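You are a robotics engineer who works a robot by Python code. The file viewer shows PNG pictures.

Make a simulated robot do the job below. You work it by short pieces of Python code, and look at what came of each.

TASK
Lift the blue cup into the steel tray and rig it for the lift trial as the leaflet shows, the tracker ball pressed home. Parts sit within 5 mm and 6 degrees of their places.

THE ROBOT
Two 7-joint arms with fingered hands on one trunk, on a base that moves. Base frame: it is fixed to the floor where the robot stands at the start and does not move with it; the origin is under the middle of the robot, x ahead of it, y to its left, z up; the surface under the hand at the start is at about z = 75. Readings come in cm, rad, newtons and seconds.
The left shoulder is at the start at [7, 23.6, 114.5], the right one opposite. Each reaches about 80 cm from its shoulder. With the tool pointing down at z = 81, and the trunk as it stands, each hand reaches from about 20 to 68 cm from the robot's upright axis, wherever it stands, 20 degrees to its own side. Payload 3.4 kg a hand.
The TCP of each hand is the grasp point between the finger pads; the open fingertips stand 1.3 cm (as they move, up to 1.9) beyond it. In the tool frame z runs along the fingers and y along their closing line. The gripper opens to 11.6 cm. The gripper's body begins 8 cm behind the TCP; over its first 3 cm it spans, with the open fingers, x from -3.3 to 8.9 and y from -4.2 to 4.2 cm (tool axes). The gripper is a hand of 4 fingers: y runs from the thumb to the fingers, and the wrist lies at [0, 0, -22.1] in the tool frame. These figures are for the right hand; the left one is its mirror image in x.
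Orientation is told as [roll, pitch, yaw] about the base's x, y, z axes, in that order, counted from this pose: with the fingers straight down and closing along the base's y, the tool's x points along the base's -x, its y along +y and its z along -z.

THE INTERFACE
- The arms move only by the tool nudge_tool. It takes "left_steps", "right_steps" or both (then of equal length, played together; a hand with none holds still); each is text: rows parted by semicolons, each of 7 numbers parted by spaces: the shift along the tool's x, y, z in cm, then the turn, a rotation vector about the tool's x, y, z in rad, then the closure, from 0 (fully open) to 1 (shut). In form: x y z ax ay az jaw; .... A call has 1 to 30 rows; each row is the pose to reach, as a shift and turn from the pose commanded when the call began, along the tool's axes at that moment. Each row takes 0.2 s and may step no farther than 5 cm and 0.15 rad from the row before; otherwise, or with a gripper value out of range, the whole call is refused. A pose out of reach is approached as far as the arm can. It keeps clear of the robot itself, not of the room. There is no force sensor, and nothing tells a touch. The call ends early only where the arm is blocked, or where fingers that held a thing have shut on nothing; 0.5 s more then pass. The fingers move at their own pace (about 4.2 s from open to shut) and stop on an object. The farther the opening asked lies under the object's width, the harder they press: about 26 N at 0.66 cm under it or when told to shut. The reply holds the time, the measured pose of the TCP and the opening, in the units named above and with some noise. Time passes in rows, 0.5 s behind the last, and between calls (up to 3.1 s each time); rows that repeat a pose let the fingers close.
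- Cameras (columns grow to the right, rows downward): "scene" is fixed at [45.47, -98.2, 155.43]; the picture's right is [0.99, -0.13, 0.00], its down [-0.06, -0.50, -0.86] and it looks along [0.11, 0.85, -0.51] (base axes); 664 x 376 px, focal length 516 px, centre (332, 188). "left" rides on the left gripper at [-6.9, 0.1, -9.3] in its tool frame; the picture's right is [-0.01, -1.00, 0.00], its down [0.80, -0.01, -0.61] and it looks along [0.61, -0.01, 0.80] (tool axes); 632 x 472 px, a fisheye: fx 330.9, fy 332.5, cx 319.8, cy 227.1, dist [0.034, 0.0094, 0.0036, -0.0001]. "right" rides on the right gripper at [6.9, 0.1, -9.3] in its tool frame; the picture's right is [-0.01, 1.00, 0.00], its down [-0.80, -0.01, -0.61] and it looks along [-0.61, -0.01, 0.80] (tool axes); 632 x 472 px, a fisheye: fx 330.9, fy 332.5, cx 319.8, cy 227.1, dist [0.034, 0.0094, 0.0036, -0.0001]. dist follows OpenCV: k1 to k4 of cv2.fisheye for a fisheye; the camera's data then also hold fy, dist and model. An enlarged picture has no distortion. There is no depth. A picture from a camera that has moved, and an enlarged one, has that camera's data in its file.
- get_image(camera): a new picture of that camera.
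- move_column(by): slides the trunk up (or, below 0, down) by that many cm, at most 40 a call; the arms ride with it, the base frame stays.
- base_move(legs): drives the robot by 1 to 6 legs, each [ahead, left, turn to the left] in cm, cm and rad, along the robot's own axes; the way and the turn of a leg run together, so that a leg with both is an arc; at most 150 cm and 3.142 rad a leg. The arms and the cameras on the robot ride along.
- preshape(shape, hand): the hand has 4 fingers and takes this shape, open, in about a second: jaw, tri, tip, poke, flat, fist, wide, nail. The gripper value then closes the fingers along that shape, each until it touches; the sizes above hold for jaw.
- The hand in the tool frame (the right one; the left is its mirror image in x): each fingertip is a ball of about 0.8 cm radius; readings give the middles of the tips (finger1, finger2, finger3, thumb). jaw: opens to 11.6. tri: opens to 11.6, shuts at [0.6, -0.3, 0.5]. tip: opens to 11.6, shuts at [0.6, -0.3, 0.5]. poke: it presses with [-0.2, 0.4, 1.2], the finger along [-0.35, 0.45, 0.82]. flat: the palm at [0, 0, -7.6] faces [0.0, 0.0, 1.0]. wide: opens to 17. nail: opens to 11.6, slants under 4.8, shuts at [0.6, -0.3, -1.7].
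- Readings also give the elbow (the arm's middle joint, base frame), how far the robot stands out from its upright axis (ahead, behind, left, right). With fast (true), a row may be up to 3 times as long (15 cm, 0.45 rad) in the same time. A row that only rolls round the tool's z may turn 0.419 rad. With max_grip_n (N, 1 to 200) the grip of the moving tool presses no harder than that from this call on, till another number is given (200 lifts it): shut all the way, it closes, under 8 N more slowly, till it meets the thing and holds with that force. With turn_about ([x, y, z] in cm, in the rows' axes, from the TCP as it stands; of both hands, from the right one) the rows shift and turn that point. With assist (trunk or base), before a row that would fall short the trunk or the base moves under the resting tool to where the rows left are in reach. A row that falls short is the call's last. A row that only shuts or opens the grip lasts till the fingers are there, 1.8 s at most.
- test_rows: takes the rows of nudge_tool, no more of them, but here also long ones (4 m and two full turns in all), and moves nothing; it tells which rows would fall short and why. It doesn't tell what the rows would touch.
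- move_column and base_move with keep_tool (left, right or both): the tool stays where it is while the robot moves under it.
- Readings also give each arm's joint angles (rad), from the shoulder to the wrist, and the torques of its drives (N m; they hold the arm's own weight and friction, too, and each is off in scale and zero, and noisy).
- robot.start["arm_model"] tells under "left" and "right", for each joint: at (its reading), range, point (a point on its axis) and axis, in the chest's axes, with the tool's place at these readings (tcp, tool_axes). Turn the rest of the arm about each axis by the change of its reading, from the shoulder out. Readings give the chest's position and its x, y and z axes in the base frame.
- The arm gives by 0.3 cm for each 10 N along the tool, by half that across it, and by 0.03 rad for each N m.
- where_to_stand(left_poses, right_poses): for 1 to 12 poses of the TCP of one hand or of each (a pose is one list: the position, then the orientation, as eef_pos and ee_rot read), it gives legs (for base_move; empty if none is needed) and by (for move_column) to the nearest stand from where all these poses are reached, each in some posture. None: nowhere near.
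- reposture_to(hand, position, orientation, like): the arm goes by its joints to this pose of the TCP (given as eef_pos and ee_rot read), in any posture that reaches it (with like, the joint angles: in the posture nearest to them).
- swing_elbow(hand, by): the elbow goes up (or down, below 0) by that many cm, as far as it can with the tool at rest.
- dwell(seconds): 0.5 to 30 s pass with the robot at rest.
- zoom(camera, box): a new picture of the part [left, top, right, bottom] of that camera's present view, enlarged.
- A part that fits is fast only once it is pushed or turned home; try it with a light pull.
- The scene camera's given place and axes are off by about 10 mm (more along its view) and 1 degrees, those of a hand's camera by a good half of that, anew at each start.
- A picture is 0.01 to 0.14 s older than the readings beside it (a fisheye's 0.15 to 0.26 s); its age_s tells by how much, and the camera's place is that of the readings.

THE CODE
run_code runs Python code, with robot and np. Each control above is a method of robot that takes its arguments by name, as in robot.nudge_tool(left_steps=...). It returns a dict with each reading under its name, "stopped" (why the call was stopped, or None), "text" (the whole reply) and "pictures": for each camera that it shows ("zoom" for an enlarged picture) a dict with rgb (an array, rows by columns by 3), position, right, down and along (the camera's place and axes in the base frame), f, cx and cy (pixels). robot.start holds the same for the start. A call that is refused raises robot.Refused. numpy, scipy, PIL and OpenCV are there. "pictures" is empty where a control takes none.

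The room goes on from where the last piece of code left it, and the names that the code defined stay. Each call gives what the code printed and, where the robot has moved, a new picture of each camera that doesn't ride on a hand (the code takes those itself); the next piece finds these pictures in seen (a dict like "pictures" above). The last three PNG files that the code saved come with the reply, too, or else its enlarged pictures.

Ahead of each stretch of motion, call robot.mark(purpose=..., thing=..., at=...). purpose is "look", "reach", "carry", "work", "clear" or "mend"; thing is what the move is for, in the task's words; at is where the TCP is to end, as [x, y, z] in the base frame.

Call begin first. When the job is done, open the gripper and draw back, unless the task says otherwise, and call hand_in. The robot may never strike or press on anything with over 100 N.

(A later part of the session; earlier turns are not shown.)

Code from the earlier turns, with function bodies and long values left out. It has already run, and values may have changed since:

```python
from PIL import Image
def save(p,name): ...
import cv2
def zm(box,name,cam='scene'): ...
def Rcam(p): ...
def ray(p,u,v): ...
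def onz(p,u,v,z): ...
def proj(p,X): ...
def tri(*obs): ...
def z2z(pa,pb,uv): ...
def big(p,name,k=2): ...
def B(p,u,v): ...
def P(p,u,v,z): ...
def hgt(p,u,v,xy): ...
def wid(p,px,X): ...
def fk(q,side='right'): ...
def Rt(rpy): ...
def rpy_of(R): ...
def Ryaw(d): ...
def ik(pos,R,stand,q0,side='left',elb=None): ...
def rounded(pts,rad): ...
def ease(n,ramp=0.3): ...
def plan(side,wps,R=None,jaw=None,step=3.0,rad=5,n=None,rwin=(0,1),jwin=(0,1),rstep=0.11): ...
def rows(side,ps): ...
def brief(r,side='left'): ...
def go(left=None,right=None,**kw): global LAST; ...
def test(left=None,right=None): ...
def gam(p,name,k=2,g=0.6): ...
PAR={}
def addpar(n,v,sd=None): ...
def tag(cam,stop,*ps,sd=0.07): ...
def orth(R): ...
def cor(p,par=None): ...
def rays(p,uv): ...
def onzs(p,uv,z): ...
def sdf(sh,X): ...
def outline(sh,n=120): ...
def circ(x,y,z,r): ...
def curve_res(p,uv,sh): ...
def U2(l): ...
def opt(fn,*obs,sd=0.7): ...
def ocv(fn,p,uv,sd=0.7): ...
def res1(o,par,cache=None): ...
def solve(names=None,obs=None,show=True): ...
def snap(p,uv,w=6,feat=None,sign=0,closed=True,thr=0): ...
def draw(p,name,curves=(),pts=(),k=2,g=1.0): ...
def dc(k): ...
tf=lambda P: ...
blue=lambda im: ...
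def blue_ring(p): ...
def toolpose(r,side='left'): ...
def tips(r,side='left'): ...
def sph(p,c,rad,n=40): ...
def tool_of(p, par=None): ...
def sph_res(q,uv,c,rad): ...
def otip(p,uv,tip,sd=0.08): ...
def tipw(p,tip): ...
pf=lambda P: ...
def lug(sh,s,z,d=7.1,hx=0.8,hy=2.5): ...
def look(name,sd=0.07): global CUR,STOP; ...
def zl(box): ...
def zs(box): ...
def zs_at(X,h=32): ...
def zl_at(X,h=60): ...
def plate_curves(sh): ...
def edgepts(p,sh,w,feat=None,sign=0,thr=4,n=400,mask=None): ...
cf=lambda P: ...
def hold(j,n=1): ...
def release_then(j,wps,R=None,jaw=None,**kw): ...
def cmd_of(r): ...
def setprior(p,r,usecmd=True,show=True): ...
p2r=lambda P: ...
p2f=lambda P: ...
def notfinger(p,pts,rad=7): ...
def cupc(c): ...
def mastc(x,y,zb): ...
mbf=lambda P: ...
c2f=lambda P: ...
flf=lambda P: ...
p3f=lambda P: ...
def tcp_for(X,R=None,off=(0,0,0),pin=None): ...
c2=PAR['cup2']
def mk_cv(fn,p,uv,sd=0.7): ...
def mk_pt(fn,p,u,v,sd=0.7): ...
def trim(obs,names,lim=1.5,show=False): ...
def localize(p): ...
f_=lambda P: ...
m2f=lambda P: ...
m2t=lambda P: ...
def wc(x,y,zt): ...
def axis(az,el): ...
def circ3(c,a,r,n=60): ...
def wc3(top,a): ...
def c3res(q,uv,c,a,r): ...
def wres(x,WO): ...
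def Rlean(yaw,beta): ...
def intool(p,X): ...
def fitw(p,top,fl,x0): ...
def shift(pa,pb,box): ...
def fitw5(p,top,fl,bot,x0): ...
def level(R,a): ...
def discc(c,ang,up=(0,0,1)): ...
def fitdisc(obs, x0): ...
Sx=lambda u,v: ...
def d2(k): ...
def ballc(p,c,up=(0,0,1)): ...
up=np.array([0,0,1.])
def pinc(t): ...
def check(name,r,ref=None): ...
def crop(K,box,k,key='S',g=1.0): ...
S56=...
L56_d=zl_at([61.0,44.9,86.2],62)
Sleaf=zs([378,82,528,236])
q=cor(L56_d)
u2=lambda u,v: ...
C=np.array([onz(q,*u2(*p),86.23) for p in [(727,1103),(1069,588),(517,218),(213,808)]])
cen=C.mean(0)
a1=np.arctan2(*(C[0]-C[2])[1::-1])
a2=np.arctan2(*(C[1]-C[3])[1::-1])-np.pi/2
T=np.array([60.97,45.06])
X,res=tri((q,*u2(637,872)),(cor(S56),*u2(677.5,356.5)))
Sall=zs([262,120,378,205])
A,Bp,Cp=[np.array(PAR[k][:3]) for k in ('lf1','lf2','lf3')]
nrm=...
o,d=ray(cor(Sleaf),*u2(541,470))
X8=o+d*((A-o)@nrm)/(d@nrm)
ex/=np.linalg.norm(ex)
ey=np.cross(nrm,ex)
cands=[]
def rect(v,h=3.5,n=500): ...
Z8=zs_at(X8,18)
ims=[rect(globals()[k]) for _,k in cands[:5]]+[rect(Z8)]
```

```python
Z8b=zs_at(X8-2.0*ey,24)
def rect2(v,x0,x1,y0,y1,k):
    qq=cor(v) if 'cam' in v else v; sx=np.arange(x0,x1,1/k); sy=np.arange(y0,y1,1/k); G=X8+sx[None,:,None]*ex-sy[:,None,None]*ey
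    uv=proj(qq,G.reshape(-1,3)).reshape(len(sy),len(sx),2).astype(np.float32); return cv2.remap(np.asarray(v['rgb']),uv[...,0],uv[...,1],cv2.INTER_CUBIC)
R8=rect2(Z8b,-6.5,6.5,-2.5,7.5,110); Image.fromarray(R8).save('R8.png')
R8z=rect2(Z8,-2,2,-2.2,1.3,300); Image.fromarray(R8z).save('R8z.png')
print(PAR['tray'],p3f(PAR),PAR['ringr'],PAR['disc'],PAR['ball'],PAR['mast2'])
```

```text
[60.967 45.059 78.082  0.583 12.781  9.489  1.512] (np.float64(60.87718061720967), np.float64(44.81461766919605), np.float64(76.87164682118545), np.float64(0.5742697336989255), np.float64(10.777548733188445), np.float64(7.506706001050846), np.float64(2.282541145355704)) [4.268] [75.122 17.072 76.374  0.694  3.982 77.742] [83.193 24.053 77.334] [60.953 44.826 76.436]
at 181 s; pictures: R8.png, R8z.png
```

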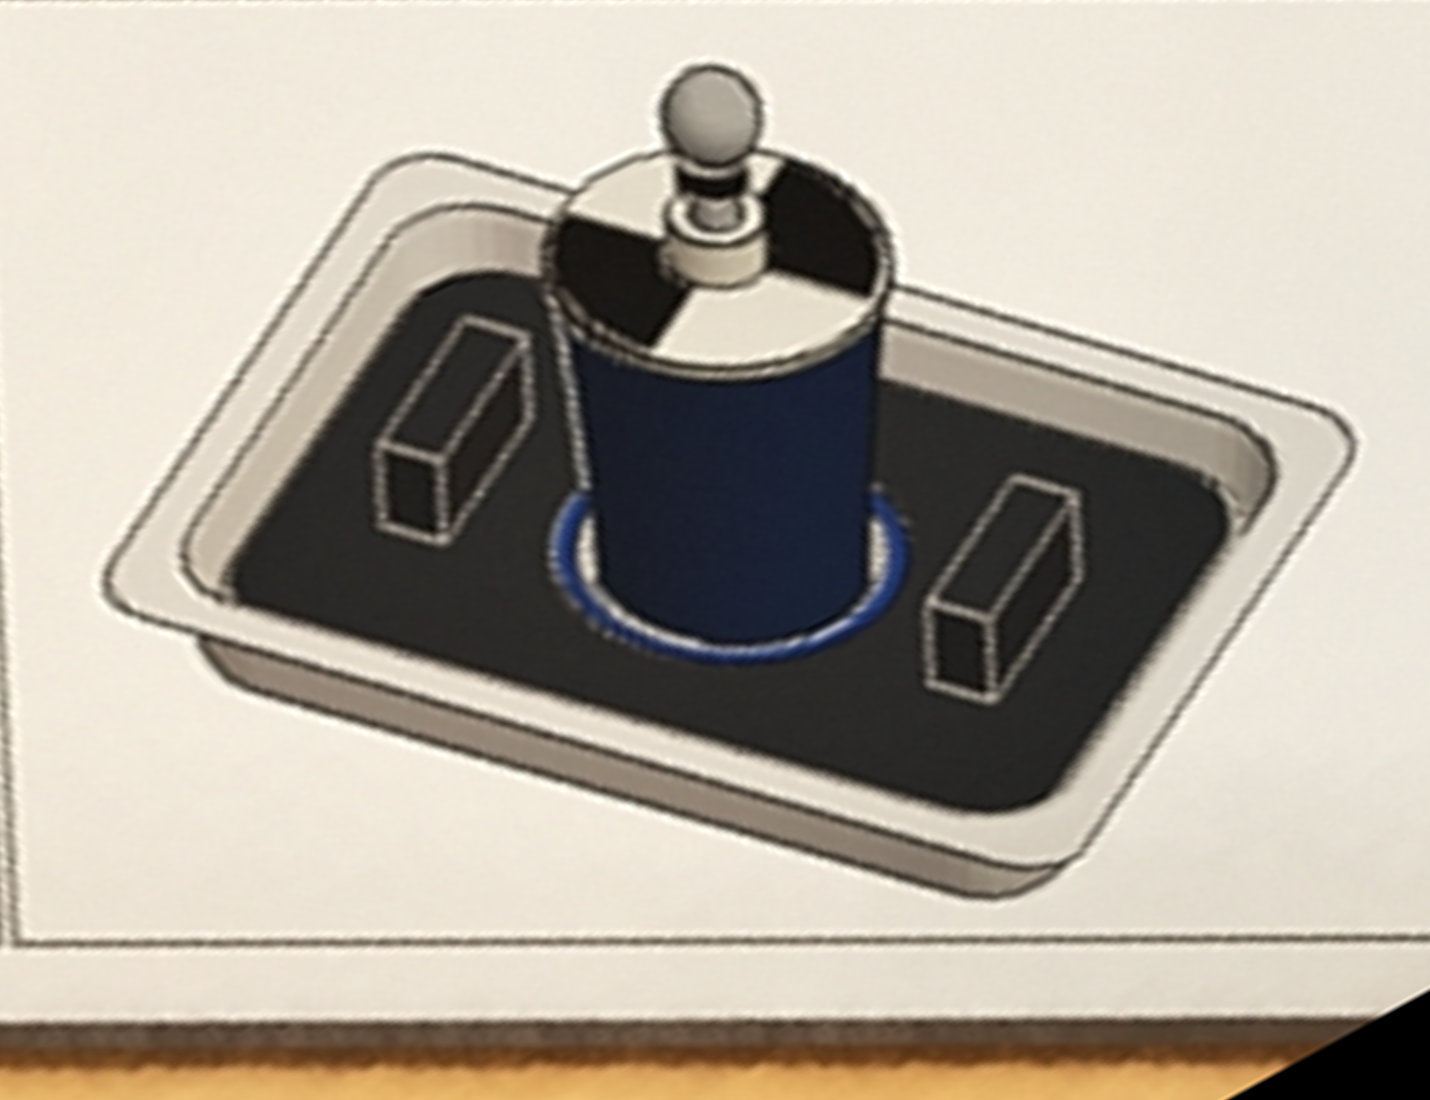

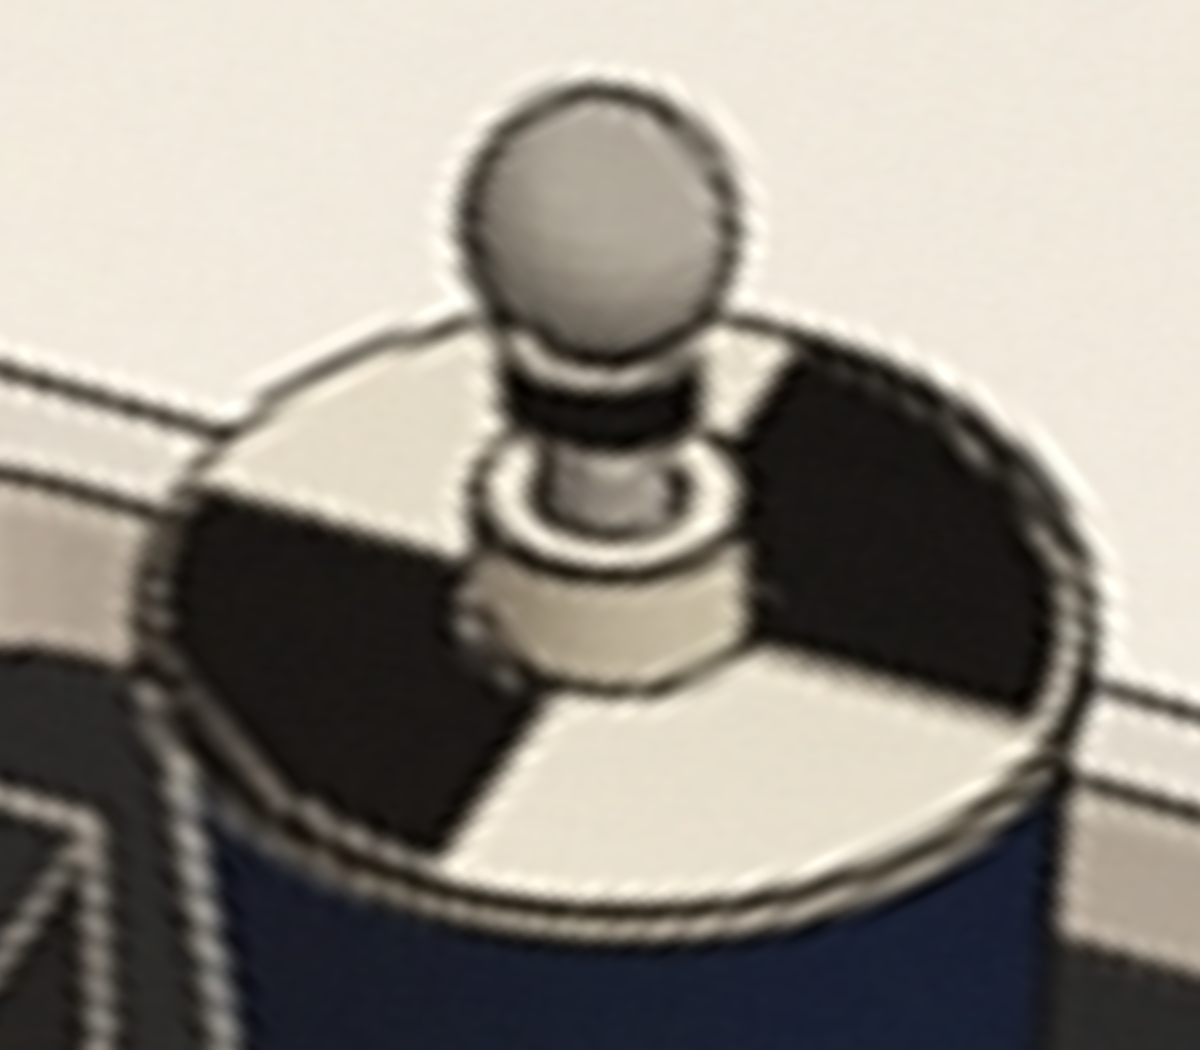

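Request:
hand_in()

```text
Handed in.
```

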